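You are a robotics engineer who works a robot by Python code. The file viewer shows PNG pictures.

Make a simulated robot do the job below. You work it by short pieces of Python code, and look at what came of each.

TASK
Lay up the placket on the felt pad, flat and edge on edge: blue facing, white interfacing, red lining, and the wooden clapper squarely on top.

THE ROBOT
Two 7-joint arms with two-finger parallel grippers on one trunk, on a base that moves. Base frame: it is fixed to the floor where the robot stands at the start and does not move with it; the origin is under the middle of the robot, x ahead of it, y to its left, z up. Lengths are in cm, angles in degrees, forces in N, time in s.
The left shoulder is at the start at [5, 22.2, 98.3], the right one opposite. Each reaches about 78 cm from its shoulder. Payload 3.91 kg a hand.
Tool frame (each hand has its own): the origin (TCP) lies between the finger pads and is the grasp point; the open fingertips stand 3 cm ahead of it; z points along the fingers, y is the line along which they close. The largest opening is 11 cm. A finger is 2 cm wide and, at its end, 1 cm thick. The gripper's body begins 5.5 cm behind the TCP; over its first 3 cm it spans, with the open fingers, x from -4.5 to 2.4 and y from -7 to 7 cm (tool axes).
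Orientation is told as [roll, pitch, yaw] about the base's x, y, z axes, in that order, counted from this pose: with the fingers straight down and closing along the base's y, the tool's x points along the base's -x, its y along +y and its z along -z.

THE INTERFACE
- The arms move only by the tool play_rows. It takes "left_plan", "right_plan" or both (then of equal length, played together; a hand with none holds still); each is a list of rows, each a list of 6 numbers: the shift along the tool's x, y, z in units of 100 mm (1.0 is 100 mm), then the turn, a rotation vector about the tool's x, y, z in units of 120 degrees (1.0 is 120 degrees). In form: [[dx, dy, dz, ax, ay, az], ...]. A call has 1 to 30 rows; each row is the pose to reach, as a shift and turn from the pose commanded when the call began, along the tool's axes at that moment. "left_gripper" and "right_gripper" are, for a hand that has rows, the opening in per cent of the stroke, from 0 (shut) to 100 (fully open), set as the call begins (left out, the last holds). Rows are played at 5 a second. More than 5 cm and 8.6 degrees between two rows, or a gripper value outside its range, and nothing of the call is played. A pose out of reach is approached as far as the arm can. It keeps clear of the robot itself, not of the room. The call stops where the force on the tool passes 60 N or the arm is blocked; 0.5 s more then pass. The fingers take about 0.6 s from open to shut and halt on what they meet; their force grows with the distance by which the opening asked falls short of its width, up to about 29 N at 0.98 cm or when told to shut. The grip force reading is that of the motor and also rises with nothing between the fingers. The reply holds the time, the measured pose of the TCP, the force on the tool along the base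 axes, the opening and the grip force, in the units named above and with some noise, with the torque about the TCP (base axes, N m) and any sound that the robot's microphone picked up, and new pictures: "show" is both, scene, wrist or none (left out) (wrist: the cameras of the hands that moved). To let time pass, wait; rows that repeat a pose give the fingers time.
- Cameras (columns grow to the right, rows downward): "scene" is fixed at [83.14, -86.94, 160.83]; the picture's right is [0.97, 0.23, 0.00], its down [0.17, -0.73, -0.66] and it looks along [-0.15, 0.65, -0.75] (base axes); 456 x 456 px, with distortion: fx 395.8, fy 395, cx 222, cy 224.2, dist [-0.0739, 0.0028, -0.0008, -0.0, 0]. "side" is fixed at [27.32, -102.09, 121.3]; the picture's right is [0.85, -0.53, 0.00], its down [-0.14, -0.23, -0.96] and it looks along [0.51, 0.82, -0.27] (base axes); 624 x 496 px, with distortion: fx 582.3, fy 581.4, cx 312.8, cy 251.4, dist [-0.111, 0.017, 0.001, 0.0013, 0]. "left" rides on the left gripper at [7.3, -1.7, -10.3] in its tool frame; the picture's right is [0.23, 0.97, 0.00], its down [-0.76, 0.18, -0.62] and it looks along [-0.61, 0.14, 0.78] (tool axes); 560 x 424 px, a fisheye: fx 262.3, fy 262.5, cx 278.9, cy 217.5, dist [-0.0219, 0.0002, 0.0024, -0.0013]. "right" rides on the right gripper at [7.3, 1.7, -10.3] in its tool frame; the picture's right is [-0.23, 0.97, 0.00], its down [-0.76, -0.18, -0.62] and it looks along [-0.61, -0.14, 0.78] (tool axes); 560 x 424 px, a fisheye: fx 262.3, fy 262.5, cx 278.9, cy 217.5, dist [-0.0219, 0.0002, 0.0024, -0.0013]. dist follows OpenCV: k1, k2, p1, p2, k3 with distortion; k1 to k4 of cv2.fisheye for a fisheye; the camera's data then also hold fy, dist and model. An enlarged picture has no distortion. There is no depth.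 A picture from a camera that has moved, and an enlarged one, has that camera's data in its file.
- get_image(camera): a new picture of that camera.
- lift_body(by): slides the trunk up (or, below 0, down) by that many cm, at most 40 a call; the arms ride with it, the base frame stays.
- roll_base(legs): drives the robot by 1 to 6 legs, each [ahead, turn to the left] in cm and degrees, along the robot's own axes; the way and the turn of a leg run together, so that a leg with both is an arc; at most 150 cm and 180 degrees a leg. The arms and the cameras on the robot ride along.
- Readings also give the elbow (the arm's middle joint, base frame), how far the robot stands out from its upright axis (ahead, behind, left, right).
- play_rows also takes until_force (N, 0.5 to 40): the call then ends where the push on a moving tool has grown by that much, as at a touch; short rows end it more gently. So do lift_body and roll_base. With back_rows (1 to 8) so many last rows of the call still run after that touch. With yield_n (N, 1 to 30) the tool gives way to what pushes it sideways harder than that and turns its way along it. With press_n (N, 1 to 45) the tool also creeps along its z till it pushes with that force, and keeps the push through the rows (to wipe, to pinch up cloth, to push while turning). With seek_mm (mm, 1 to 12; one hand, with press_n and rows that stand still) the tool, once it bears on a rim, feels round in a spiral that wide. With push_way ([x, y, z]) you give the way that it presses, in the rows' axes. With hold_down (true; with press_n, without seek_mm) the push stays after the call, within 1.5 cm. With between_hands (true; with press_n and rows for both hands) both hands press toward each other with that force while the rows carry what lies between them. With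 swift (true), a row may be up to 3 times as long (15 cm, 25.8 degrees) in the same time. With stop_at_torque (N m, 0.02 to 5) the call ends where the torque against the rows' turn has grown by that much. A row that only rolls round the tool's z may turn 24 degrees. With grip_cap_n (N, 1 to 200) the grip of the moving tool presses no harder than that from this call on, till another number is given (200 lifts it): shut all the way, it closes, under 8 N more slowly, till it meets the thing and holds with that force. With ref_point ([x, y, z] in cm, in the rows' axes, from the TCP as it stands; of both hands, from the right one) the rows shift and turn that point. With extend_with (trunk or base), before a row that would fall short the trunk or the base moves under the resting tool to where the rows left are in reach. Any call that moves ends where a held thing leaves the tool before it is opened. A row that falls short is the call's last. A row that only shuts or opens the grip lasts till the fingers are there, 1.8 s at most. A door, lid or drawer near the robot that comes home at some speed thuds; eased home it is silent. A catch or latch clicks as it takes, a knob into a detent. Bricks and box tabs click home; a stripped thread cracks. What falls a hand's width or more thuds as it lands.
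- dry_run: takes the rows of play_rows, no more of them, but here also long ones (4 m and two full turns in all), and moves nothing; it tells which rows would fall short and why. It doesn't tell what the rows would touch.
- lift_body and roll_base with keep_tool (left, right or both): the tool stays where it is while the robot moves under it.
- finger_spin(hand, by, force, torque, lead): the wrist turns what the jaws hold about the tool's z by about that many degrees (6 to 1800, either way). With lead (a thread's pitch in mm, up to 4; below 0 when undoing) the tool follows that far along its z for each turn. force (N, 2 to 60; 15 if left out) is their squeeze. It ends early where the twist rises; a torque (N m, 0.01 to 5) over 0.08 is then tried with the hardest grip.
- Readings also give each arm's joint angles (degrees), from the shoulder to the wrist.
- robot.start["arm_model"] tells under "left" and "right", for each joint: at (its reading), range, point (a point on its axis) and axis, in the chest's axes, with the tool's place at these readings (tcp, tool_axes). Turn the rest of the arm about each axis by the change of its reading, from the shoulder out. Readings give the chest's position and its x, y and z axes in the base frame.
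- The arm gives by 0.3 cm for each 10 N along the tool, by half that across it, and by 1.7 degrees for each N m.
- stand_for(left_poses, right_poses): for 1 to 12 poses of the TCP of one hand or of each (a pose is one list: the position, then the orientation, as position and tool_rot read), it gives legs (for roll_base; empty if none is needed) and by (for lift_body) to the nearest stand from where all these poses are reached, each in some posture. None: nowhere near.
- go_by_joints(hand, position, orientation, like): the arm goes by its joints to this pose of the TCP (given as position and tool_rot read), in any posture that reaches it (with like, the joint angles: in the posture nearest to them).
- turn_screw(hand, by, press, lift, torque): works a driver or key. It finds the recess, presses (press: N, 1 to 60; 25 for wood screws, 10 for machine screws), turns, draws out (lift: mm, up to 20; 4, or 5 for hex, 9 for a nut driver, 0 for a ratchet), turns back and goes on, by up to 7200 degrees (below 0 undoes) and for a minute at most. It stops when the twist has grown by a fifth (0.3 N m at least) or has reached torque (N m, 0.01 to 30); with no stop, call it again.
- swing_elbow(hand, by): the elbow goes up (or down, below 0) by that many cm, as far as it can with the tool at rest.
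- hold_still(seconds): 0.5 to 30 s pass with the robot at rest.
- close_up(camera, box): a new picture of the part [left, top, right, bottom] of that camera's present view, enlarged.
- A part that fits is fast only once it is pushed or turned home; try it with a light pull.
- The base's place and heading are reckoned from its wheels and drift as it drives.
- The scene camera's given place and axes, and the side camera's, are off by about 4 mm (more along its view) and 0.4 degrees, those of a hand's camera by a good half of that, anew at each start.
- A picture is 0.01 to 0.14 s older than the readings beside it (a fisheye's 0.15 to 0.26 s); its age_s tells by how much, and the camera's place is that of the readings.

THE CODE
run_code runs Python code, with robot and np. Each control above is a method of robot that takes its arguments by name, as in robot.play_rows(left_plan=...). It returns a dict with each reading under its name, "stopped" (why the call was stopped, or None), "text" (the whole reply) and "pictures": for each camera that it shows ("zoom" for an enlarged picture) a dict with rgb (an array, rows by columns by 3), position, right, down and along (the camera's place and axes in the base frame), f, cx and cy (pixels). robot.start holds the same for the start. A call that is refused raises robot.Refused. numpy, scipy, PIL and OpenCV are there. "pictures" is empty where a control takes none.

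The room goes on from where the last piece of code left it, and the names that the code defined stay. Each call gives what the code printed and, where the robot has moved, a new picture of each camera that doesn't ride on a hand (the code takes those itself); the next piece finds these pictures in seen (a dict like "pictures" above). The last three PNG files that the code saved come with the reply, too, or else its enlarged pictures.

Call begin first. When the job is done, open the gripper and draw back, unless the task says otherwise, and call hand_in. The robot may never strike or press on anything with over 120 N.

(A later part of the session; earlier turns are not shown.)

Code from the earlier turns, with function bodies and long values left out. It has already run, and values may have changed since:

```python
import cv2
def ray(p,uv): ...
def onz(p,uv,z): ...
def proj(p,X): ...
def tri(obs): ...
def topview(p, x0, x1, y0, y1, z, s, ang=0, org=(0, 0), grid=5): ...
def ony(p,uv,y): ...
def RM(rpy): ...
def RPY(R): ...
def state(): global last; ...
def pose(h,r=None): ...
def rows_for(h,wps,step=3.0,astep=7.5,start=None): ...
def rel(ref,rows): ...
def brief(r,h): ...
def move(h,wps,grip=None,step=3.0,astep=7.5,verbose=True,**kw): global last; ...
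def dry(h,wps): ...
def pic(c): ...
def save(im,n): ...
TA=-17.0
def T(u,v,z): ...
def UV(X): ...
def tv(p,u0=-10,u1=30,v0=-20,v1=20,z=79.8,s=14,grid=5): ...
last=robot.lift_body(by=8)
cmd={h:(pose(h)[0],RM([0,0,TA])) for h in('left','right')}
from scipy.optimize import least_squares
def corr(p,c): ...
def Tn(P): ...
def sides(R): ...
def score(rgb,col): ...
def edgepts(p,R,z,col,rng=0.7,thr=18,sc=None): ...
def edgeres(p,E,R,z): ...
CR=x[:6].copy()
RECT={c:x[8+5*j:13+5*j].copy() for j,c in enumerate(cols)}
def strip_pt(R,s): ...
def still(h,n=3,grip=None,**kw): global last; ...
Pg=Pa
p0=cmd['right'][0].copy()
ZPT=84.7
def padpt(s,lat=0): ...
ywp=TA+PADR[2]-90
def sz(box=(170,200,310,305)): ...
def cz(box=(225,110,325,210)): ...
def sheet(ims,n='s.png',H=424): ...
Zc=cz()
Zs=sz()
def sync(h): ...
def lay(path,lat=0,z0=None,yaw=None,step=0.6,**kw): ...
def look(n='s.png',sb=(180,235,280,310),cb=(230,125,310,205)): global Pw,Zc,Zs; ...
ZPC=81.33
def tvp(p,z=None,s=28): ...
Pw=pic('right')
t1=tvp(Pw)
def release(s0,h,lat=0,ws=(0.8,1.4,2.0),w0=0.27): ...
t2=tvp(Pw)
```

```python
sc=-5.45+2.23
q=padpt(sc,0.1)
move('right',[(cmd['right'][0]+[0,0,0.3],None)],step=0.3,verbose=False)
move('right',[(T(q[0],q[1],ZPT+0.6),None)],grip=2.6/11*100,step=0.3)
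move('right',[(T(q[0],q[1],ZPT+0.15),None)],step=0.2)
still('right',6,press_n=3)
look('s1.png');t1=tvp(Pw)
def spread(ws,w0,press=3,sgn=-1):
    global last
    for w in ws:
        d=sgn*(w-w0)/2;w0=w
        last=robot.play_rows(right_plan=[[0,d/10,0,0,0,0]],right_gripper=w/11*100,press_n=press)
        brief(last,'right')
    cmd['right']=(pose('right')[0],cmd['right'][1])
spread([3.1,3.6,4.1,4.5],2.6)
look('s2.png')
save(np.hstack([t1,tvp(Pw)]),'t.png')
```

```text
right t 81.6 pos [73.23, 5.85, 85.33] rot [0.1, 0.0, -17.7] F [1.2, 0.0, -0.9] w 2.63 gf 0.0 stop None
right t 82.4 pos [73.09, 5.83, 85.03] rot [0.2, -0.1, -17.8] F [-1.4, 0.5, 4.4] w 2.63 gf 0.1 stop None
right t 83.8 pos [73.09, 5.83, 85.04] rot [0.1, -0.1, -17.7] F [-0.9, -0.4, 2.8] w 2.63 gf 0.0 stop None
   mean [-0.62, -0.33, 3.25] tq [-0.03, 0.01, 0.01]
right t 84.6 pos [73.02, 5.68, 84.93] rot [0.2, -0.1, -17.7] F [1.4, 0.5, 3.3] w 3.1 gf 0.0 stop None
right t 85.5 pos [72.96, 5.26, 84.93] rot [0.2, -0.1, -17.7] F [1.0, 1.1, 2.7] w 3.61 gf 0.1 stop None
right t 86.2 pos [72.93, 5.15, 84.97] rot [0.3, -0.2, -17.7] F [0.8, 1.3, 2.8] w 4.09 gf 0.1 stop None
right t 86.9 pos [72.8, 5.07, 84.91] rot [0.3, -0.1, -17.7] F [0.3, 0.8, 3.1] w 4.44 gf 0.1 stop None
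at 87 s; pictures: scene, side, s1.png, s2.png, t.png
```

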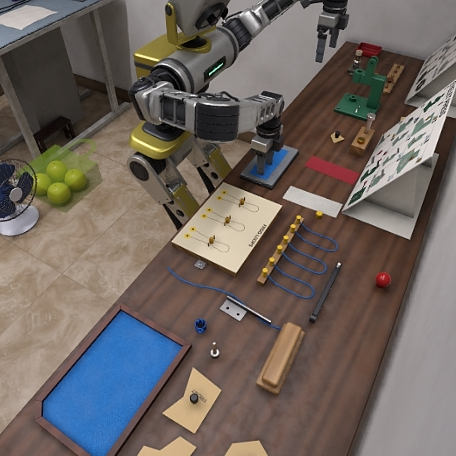

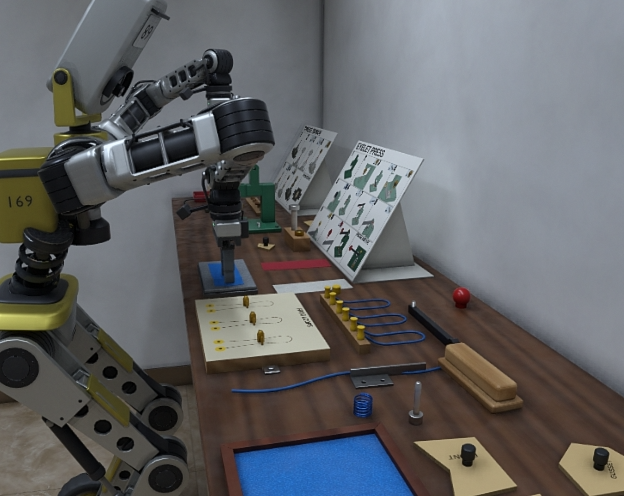

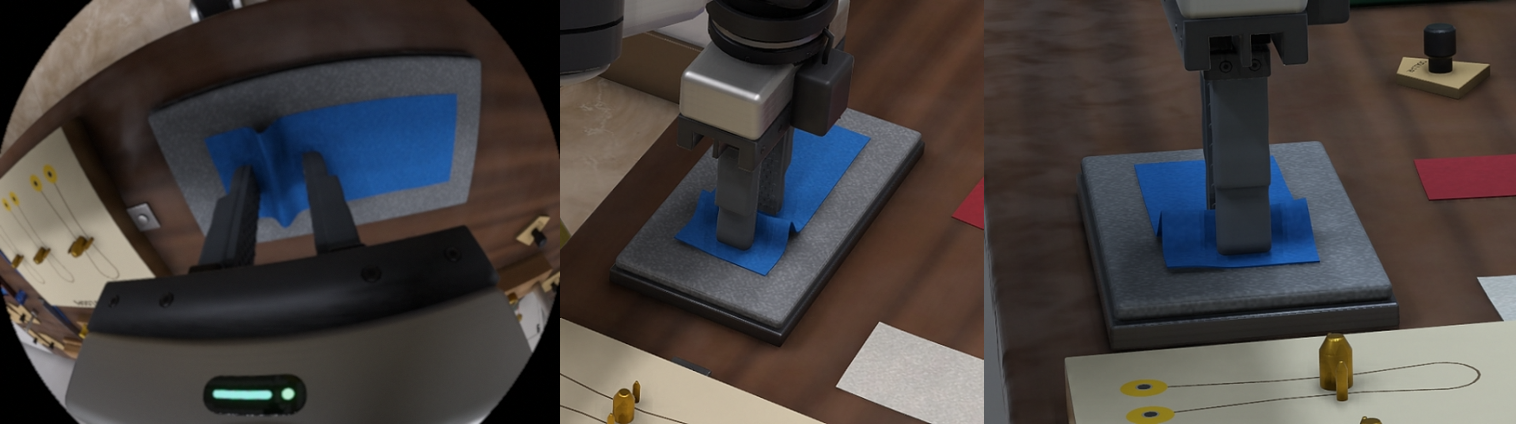

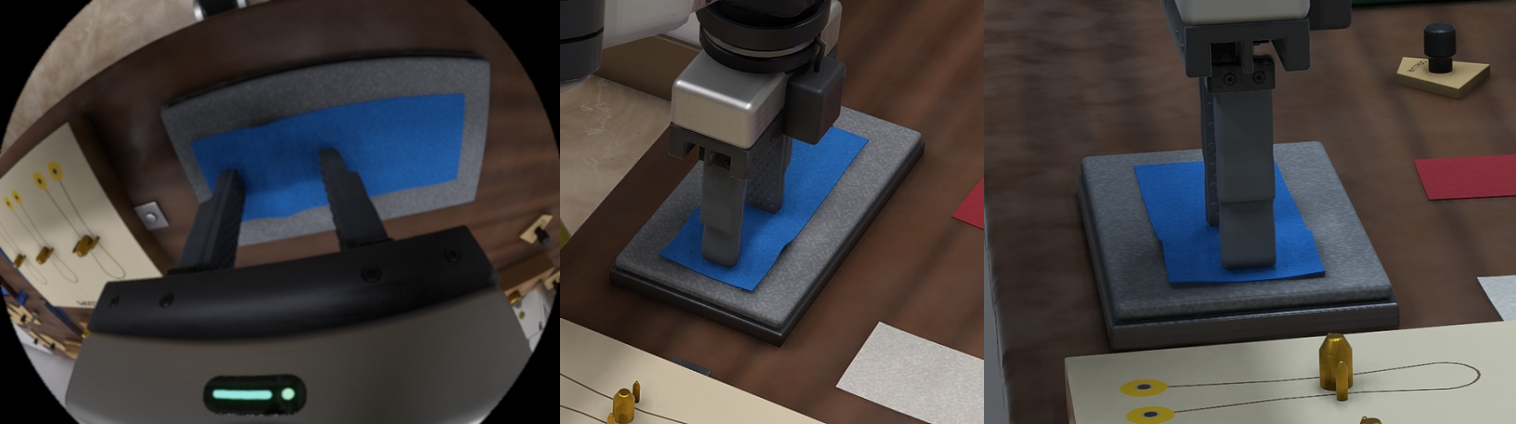

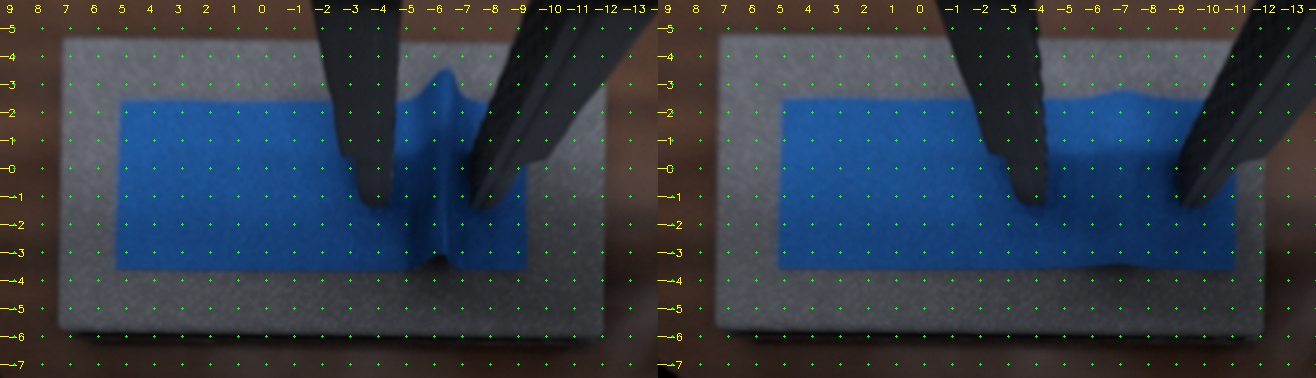

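```python
spread([4.8],4.45,sgn=1)
last=robot.play_rows(right_plan=[[0,0.015,0,0,0,0],[0,0.03,0,0,0,0],[0,0.035,0,0,0,0]],press_n=3);brief(last,'right')
cmd['right']=(pose('right')[0],cmd['right'][1])
move('right',[(cmd['right'][0]+[0,0,1.5],None)],step=0.4)
sync('right')
def survey(u=-4.0):
    global Pw
    q=padpt(1.0,0)
    move('right',[(np.r_[cmd['right'][0][:2],93],None),(T(q[0]+6,q[1],93),[0,0,ywp])],grip=None,step=2,verbose=False)
    still('right',4,grip=100);state()
    look('s1.png');save(tvp(Pw,s=36),'t.png')
survey()
```

```text
right t 87.5 pos [72.8, 5.06, 84.91] rot [0.2, -0.2, -17.7] F [-0.2, -0.6, 2.2] w 4.75 gf 0.1 stop None
right t 88.6 pos [72.98, 5.32, 84.94] rot [0.0, -0.2, -17.5] F [0.1, -2.0, 3.9] w 4.75 gf 0.0 stop None
right t 89.8 pos [72.84, 5.42, 86.3] rot [0.1, -0.2, -17.5] F [-0.3, 0.2, 0.1] w 4.77 gf 0.0 stop None
right t 93.7 pos [80.15, 8.31, 93.17] rot [0.0, -0.1, -17.5] F [-1.0, -0.7, 0.4] w 10.97 gf 0.0 stop None
   mean [0.16, -0.06, -0.09] tq [-0.01, 0.0, -0.01]
at 94 s; pictures: scene, side, s1.png, t.png
```

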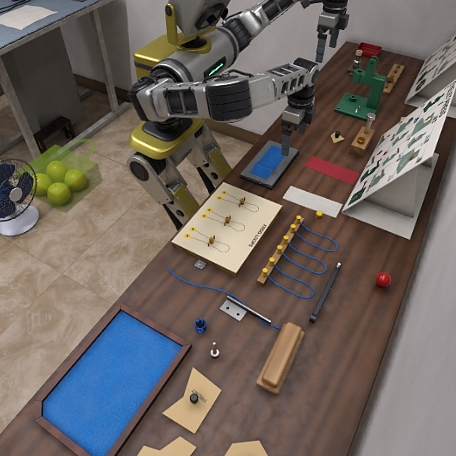

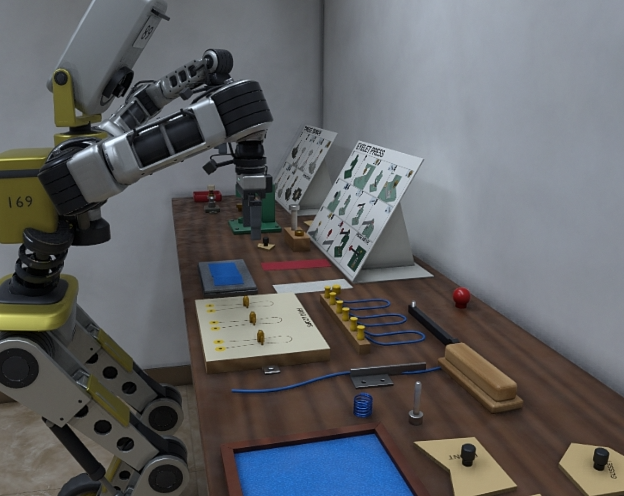

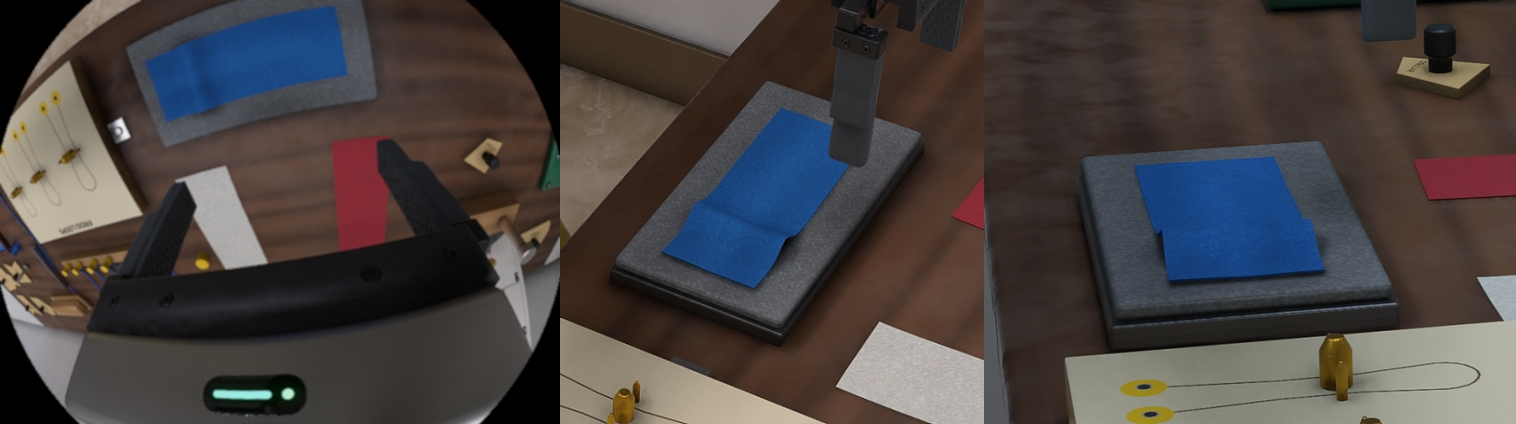

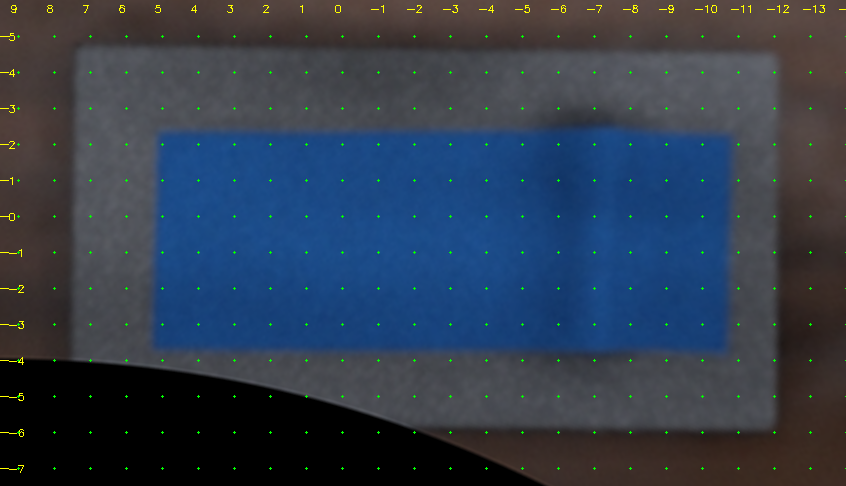

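```python
def dab(u,v,F=10,n=6,z0=85.0):
    move('right',[(T(u,v,z0+1.5),None),(T(u,v,z0+0.3),None)],step=1.0,verbose=False)
    still('right',n,press_n=F)
    move('right',[(cmd['right'][0]+[0,0,1.9],None)],step=0.6,verbose=False);sync('right')
move('right',[(T(-0.65,-6.9,88),None)],grip=3)
for u in(-0.65,1.3,-2.6): dab(u,-6.9)
survey()
```

```text
right t 95.5 pos [72.93, 4.41, 88.11] rot [0.2, -0.3, -17.5] F [-0.1, 0.2, 0.4] w 0.26 gf 0.0 stop None
right t 98.0 pos [72.9, 4.4, 85.0] rot [0.1, -0.3, -17.5] F [-0.9, -1.5, 8.7] w 0.25 gf 0.0 stop None
   mean [-0.56, -1.03, 7.37] tq [-0.03, 0.05, 0.01]
right t 102.2 pos [74.68, 3.98, 84.92] rot [0.1, -0.3, -17.5] F [-0.7, -1.3, 10.0] w 0.25 gf 0.0 stop None
   mean [-0.93, -0.92, 8.54] tq [-0.02, 0.11, 0.02]
right t 106.9 pos [70.92, 5.2, 84.85] rot [0.1, -0.3, -17.6] F [-0.4, -0.9, 8.7] w 0.27 gf 0.0 stop None
   mean [-0.6, -1.0, 8.34] tq [-0.04, 0.02, -0.02]
right t 112.6 pos [80.24, 8.16, 92.99] rot [0.0, 0.0, -17.6] F [0.2, 0.0, 0.1] w 11.0 gf 0.1 stop None
   mean [-0.16, 0.19, -0.04] tq [0.03, 0.05, 0.0]
at 113 s; pictures: scene, side, s1.png, t.png
```

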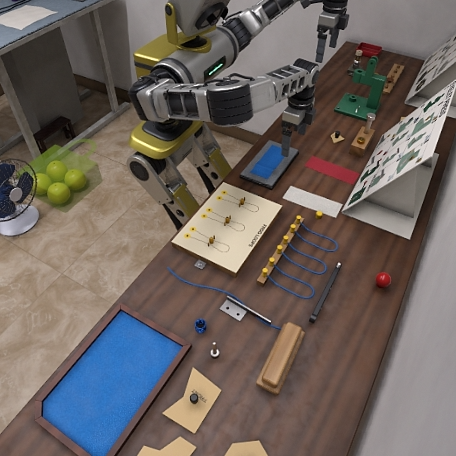

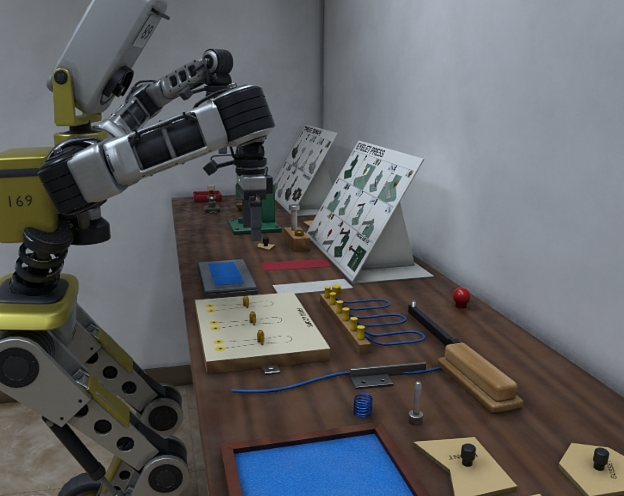

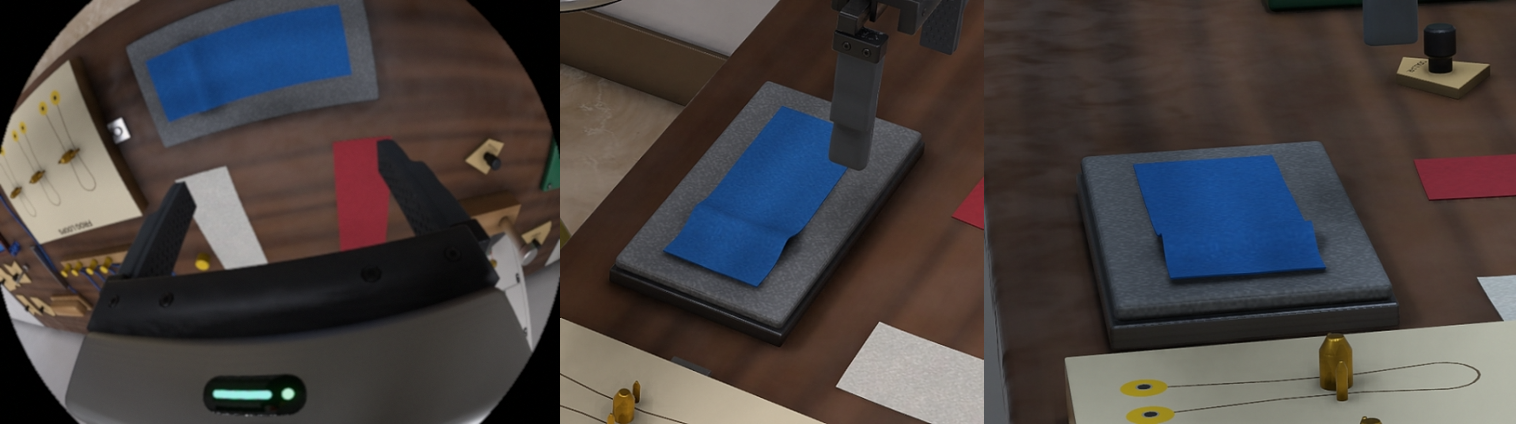

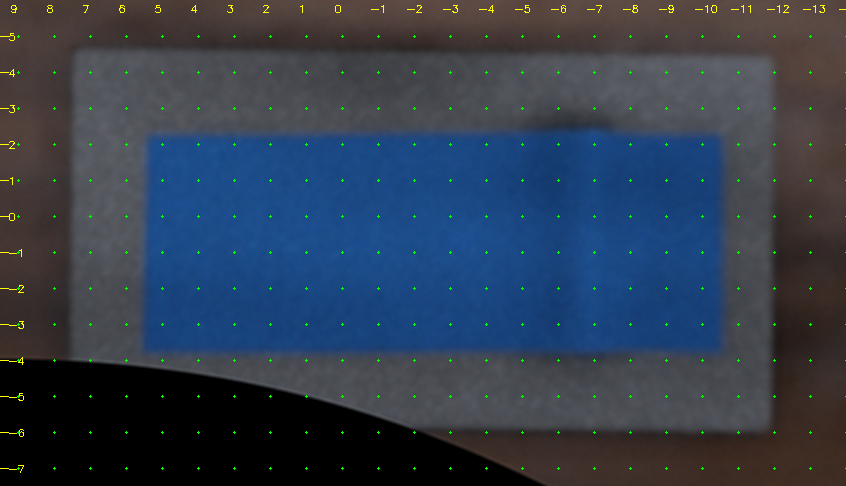

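```python
def fitrect(p,R,z,col,fixW=None,use=(0,1,2,3),sc=None,rng=0.7,thr=18):
    q=corr(p,CR);R=np.array(R,float)
    for it in range(3):
        E=edgepts(q,R,z,col,sc=score(p['rgb'],col) if sc is None else sc,rng=rng,thr=thr);E=E[np.isin(E[:,0],use)]
        R0_=R.copy()
        s=least_squares(lambda r:np.r_[edgeres(q,E,r,z),(r-R0_)*0.01],R,loss='soft_l1',f_scale=0.04);R=s.x
    print(col,R,'n',np.bincount(E[:,0].astype(int),minlength=4),'med',np.median(abs(s.fun)).round(3),'ends',strip_pt(R,R[3]/2),strip_pt(R,-R[3]/2))
    return R
BL=fitrect(Pw,[-0.7,-2.6,90,16,6],81.38,'blue')
def pinch(col):
    global Pg,p0
    R=RECT[col];g=strip_pt(R,-4.0);yw=TA-90+R[2]
    move('right',[(T(g[0],g[1],92),[0,0,yw])],grip=36.5)
    move('right',[(T(g[0],g[1],85),None)],step=2);sync('right')
    move('right',[(T(g[0],g[1],83.5),None)],step=0.5);state()
    P=pic('right')
    still('right',7,press_n=6)
    still('right',6,grip=0,press_n=6)
    Pg=pic('right');p0=cmd['right'][0].copy();print('TCP',UV(last['right_position']))
    save(np.hstack([tv(corr(x,CR),5,28,g[1]-8,g[1]+8,79.76,30,grid=1) for x in(P,Pg)]),'t.png')
    sheet([Pg['rgb'],sz((245,225,365,315))['rgb']])
pinch('white')
```

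```text
blue [-0.74 -2.53 90.22 16.01  6.06] n [20 25  9  9] med 0.014 ends [-0.77  5.47] [ -0.71 -10.53]
right t 116.0 pos [84.43, -2.84, 91.84] rot [-0.2, 0.0, -105.8] F [-1.1, -1.0, -0.2] w 4.05 gf 0.0 stop None
right t 117.2 pos [84.4, -2.86, 84.8] rot [-0.2, 0.0, -105.7] F [-0.8, -0.5, 0.1] w 4.05 gf 0.1 stop None
right t 118.6 pos [84.4, -2.73, 83.69] rot [-0.2, 0.0, -105.8] F [0.0, 0.0, -0.2] w 4.05 gf 0.1 stop None
right t 120.7 pos [84.41, -2.83, 83.14] rot [0.0, 0.0, -105.8] F [-1.9, -1.2, 6.9] w 4.05 gf 0.1 stop None
   mean [-0.73, -0.3, 4.1] tq [-0.04, 0.04, 0.02]
right t 126.9 pos [84.44, -2.8, 83.14] rot [0.2, 0.1, -106.0] F [0.7, -0.3, 5.3] w 0.24 gf 10.3 stop None
   mean [0.58, -0.29, 5.98] tq [-0.05, -0.01, 0.01]
TCP [ 12.68 -10.55  83.14]
at 127 s; pictures: scene, side, t.png, s.png
```

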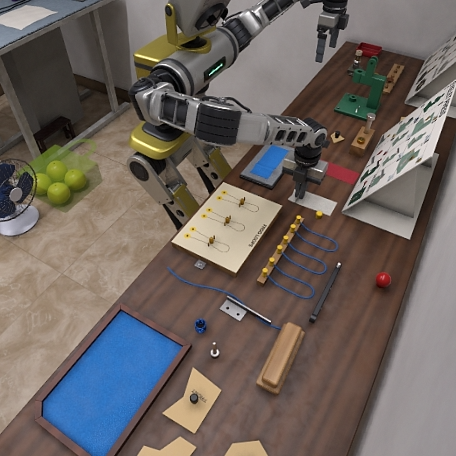

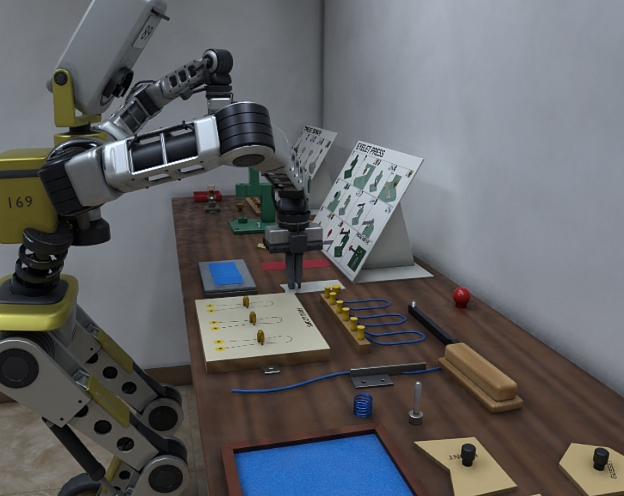

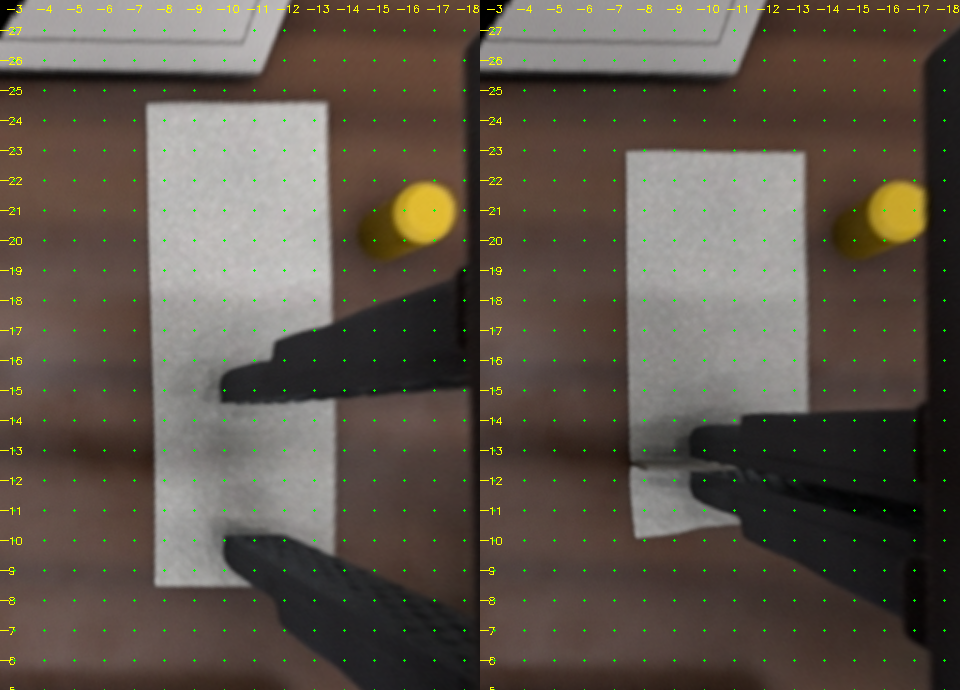

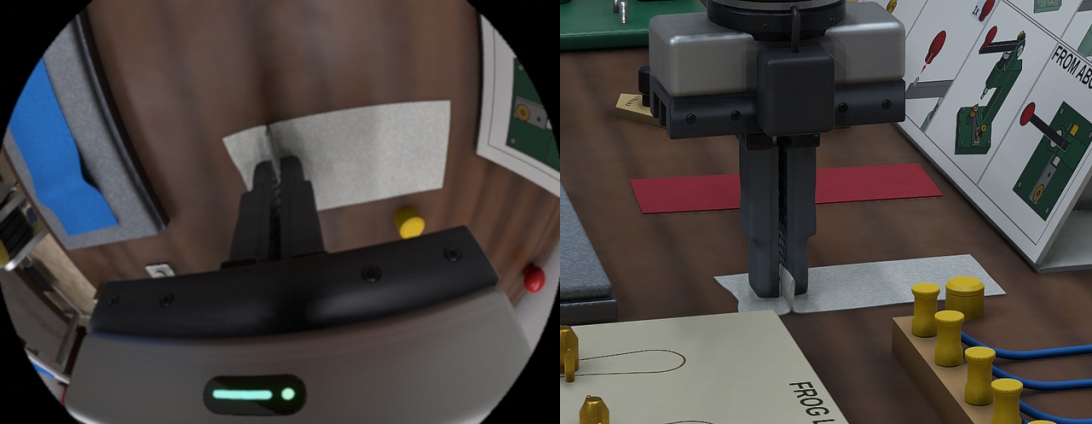

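```python
PADR=BL.copy();ywp=TA+PADR[2]-90;ZPT=85.0
def carry():
    move('right',[(p0+[0,0,14.8],None)],step=1.0);sync('right')
    q=padpt(6.6)
    move('right',[(T(q[0],q[1],97.7),[0,0,ywp])],step=1.2,astep=5)
    robot.hold_still(seconds=1.0);sync('right')
carry();look('s0.png')
lay([(10.5,6.6),(9.7,5.5),(9,4.3),(8,2.8),(6.6,1.1)])
look('s1.png')
lay([(4.5,-0.6),(2.6,-1.6)])
look('s2.png');save(tvp(Pw,81.45,s=36),'t.png')
```

```text
right t 130.3 pos [84.42, -2.64, 97.66] rot [0.1, 0.1, -105.9] F [-1.0, -0.5, 0.3] w 0.24 gf 10.4 stop None
right t 135.0 pos [75.84, 15.02, 97.66] rot [-0.1, -0.2, -17.1] F [-0.7, -0.1, -0.5] w 0.26 gf 10.5 stop None
right t 140.4 pos [74.28, 9.92, 91.73] rot [0.0, -0.1, -17.2] F [0.4, 0.4, 0.0] w 0.26 gf 10.2 stop None
right t 143.0 pos [73.48, 7.31, 87.7] rot [-0.1, -0.1, -16.9] F [-0.1, 0.0, -0.2] w 0.26 gf 10.3 stop None
at 144 s; pictures: scene, side, s1.png, s2.png, t.png
```

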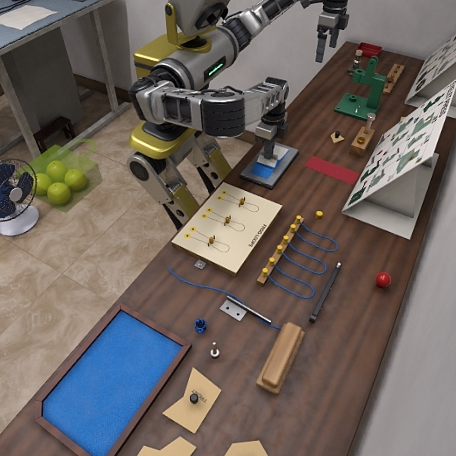

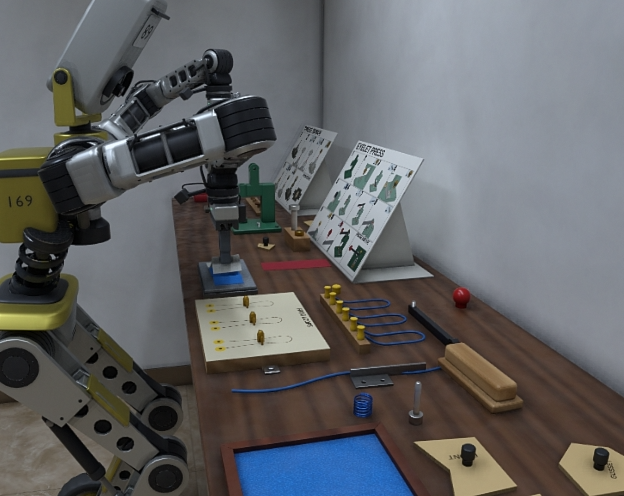

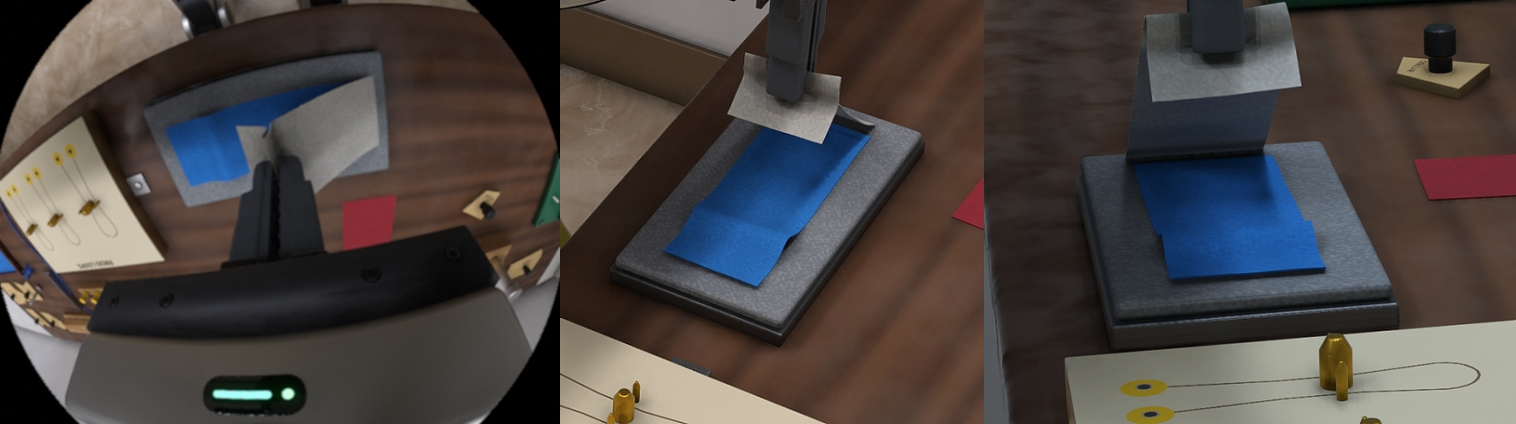

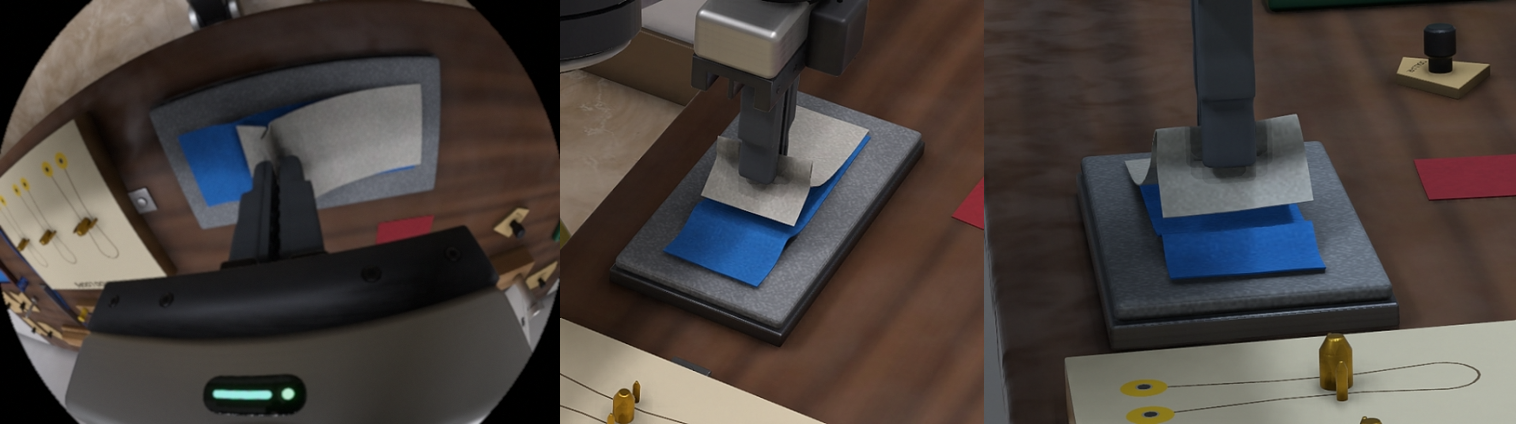

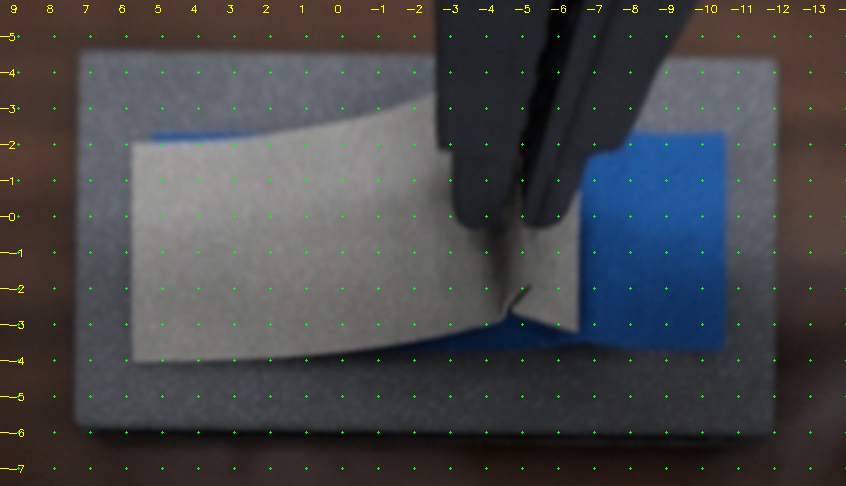

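```python
lay([(2.6,-1.6),(1.8,-2.0)],lat=0.2,step=0.3)
Pw=pic('right');t1=tvp(Pw,81.45,s=36)
lay([(0.8,-2.3)],lat=0.15,step=0.3)
look('s2.png');save(np.hstack([t1,tvp(Pw,81.45,s=36)]),'t.png')
```

```text
right t 144.6 pos [73.57, 6.82, 87.0] rot [0.0, -0.2, -16.9] F [-0.3, 0.1, -0.1] w 0.26 gf 10.2 stop None
right t 146.2 pos [73.25, 6.6, 85.78] rot [-0.1, -0.2, -16.9] F [0.2, 1.2, -0.2] w 0.26 gf 10.1 stop None
at 147 s; pictures: scene, side, s2.png, t.png
```

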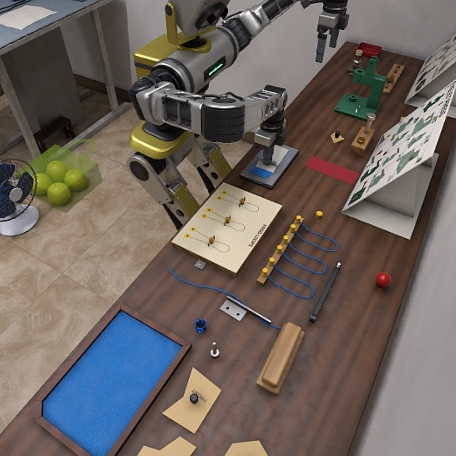

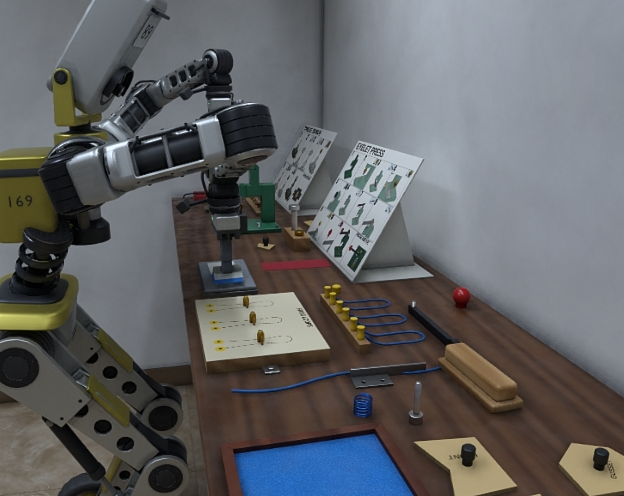

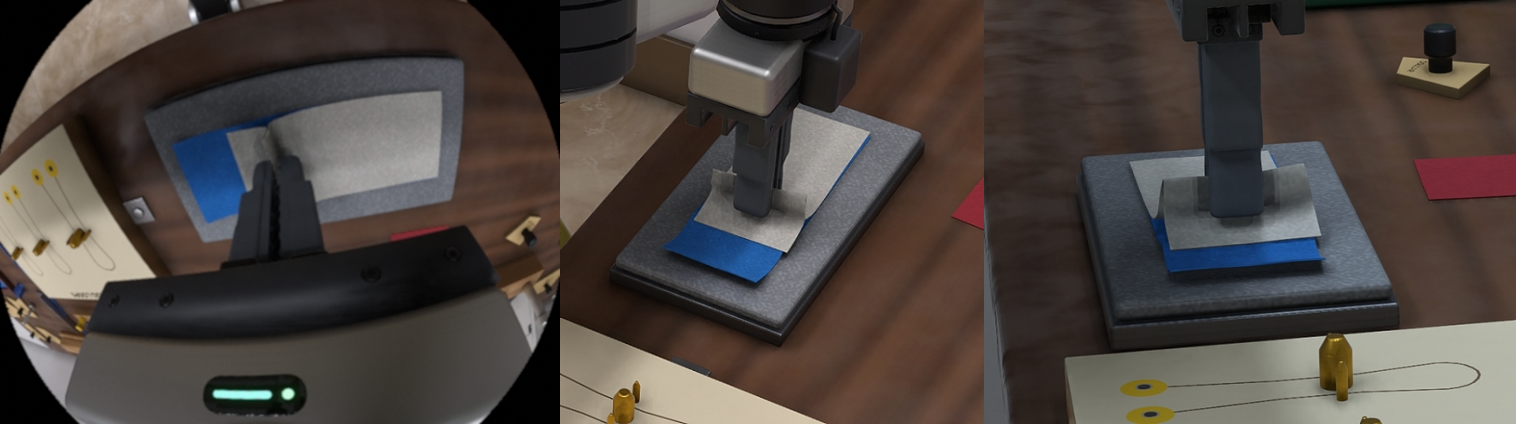

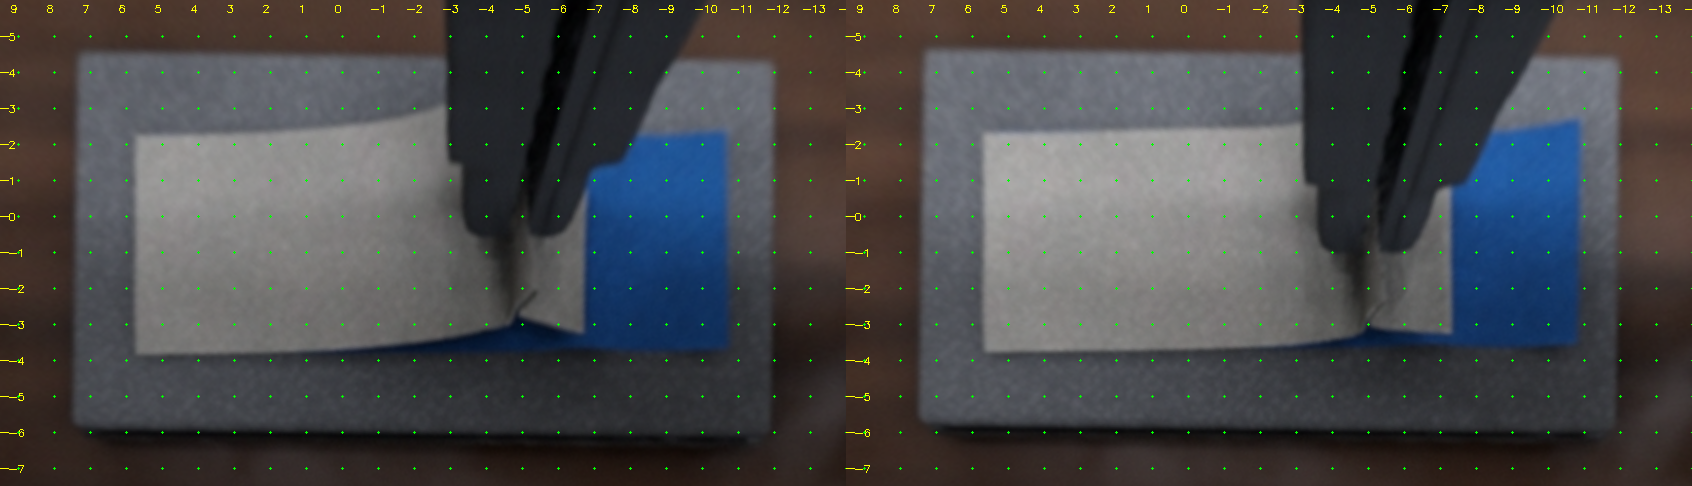

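```python
lay([(0.5,-2.7)],lat=0.17,step=0.25)
Pw=pic('right');save(tvp(Pw,81.45,s=36),'t.png')
def detail():
    a=cz((255,130,305,180));b=sz((190,245,260,300))
    sheet([a['rgb'],b['rgb']],'s2.png',H=600)
detail()
```

```text
right t 147.8 pos [73.2, 6.26, 85.54] rot [-0.1, -0.2, -16.9] F [0.4, -0.3, -0.5] w 0.26 gf 11.0 stop None
at 148 s; pictures: scene, side, t.png, s2.png
```

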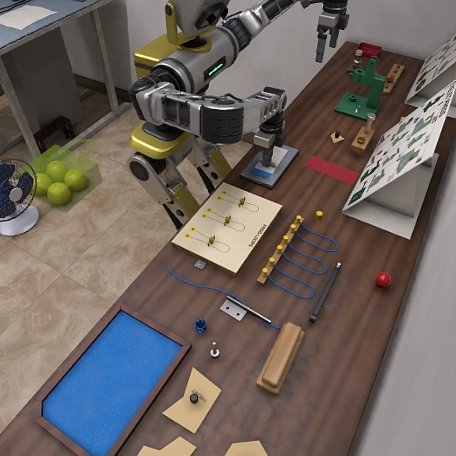

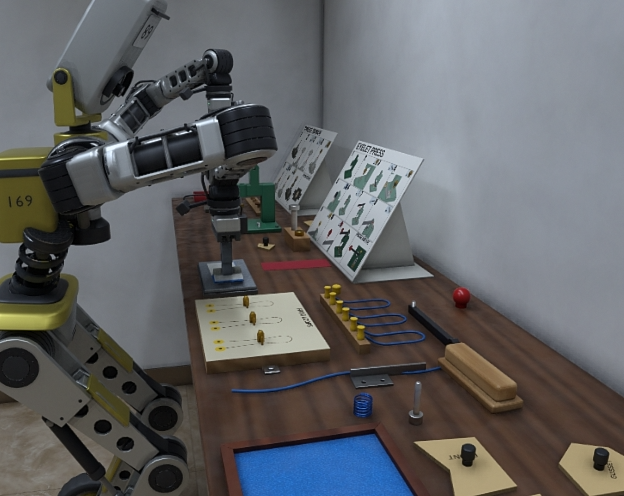

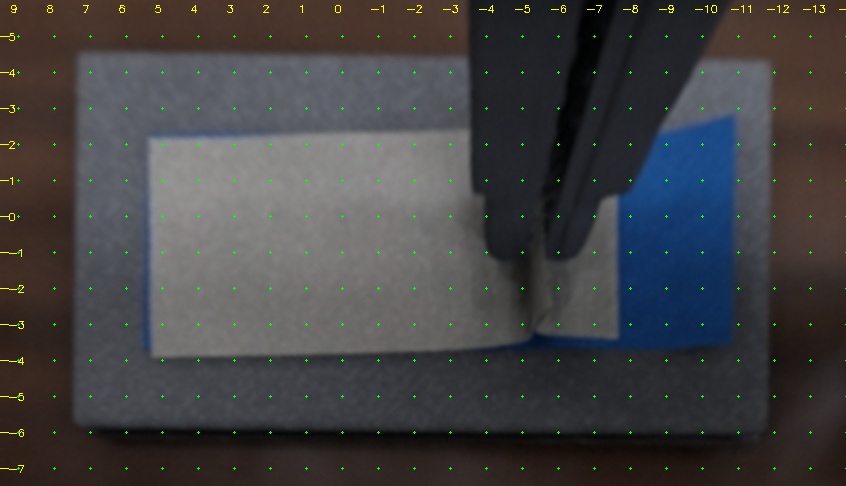

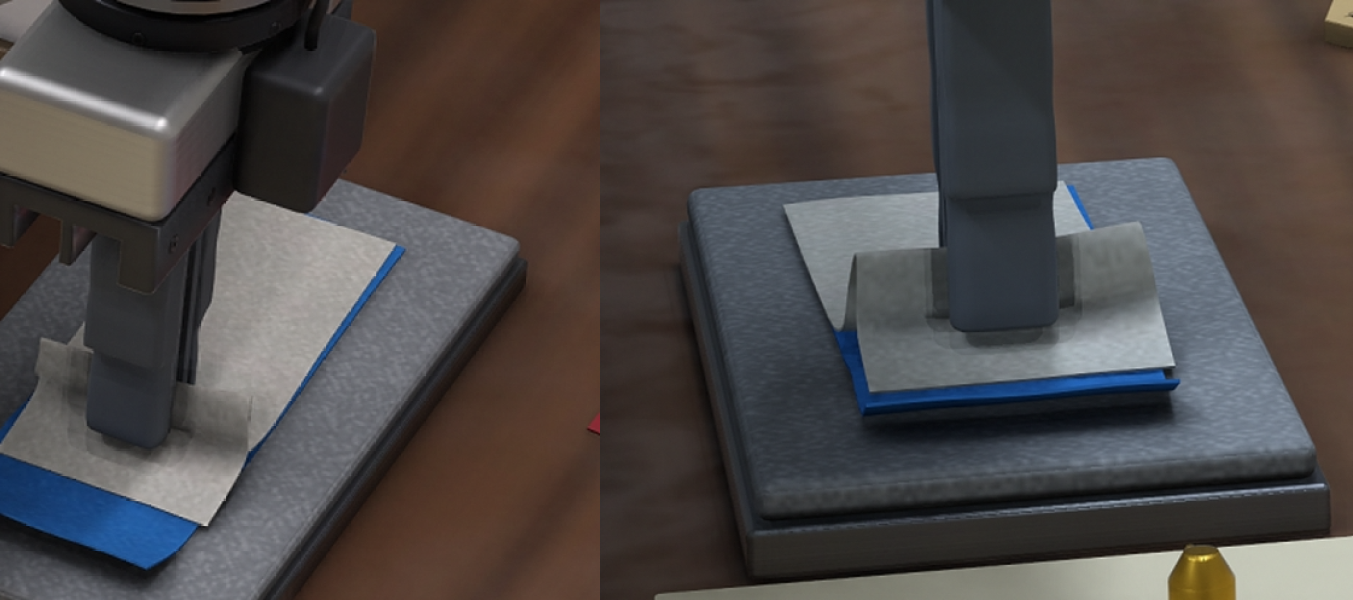

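```python
lay([(0.3,-2.62)],lat=0.17,yaw=ywp-0.8,step=0.25)
still('right',6,press_n=3)
Pw=pic('right');t1=tvp(Pw,81.45,s=30)
spread([0.8,1.4,2.0],0.26)
look('s1.png');t2=tvp(Pw,81.45,s=30)
save(np.hstack([t1,t2]),'t.png')
```

```text
right t 148.7 pos [73.37, 6.21, 85.36] rot [-0.1, -0.3, -17.8] F [-0.5, 1.2, 0.1] w 0.26 gf 10.6 stop None
right t 150.6 pos [73.36, 6.34, 85.14] rot [-0.1, -0.3, -17.8] F [-1.2, -0.2, 4.5] w 0.26 gf 10.6 stop None
   mean [0.03, -0.02, 1.26] tq [-0.03, 0.04, 0.0]
right t 151.5 pos [73.14, 6.11, 85.0] rot [0.0, -0.4, -17.8] F [1.1, 0.5, 3.0] w 0.77 gf 0.1 stop None
right t 152.2 pos [73.27, 5.82, 84.96] rot [0.1, -0.1, -17.7] F [1.2, 1.4, 2.5] w 1.38 gf 0.1 stop None
right t 153.0 pos [73.08, 5.59, 85.09] rot [0.1, -0.2, -17.9] F [0.3, 0.6, 2.9] w 2.0 gf 0.1 stop None
at 153 s; pictures: scene, side, s1.png, t.png
```

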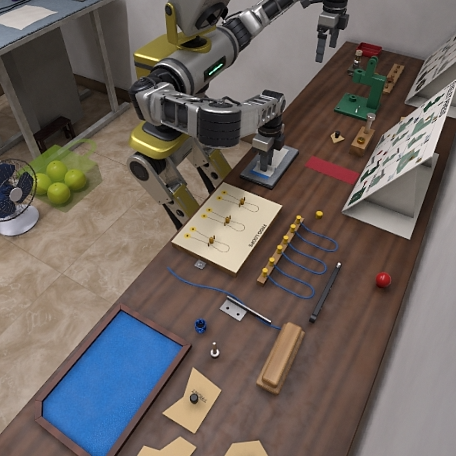

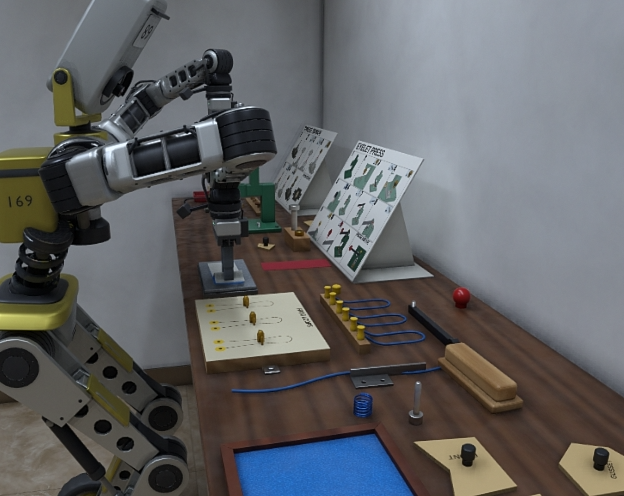

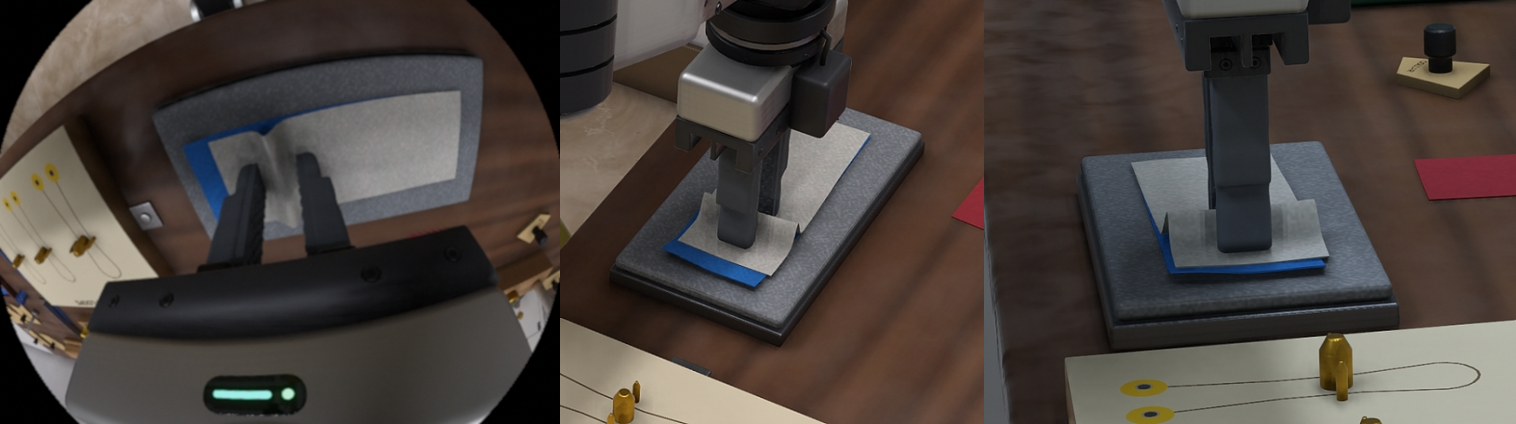

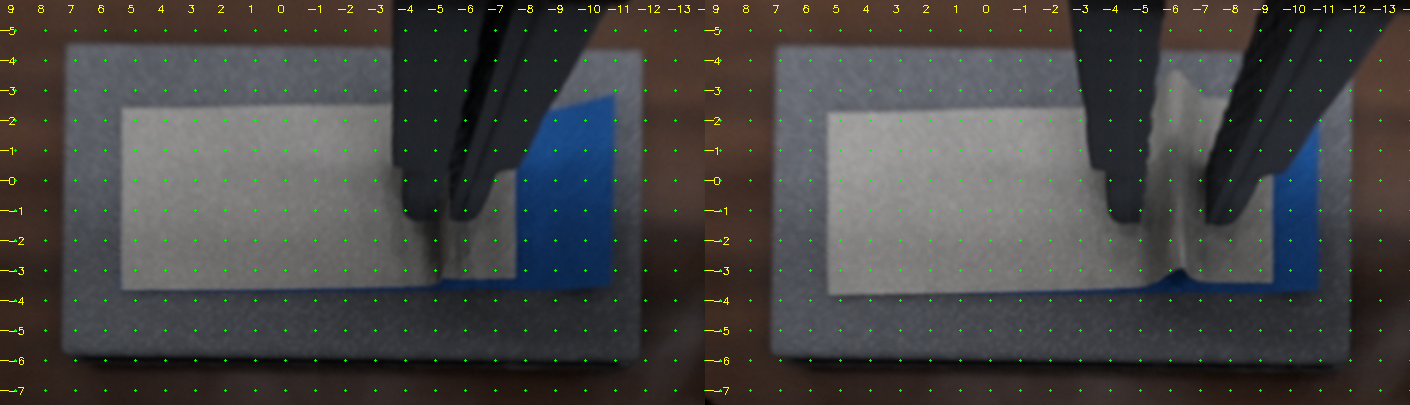

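```python
# tool x points to -u; tool z down => +rot about z is clockwise from above
w0=2.0
for w in (2.6,3.2,3.7):
    d=-(w-w0)/2;w0=w
    last=robot.play_rows(right_plan=[[0.004,d/10,0,0,0,0.4/120]],right_gripper=w/11*100,press_n=3);brief(last,'right')
cmd['right']=pose('right')
look('s0.png');t1=tvp(Pw,81.45,s=30)
move('right',[(cmd['right'][0]+[0,0,1.5],None)],step=0.4)
state();cmd['right']=pose('right')
survey();save(np.hstack([t1,tvp(Pw,81.45,s=30)]),'t.png')
def detail():
    a=cz((236,134,304,194));b=sz((190,245,265,305))
    sheet([a['rgb'],b['rgb']],'s2.png',H=600)
detail()
```

```text
right t 153.8 pos [72.89, 5.18, 85.02] rot [0.1, 0.0, -18.3] F [0.1, 1.9, 2.7] w 2.6 gf 0.1 stop None
right t 154.7 pos [72.82, 4.91, 85.04] rot [0.2, 0.0, -18.3] F [1.2, 1.7, 3.3] w 3.16 gf 0.2 stop None
right t 155.4 pos [72.82, 4.8, 85.12] rot [0.1, 0.2, -18.7] F [0.4, 1.6, 3.3] w 3.69 gf 0.1 stop None
right t 156.5 pos [72.57, 4.63, 86.51] rot [0.0, 0.3, -18.7] F [-0.7, -0.2, -0.4] w 3.73 gf 0.1 stop None
right t 160.6 pos [80.18, 8.15, 92.91] rot [0.0, -0.3, -17.1] F [0.6, -0.6, 0.5] w 11.03 gf 0.2 stop None
   mean [-0.13, 0.27, -0.04] tq [-0.01, 0.01, -0.02]
at 161 s; pictures: scene, side, s1.png, t.png, s2.png
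```

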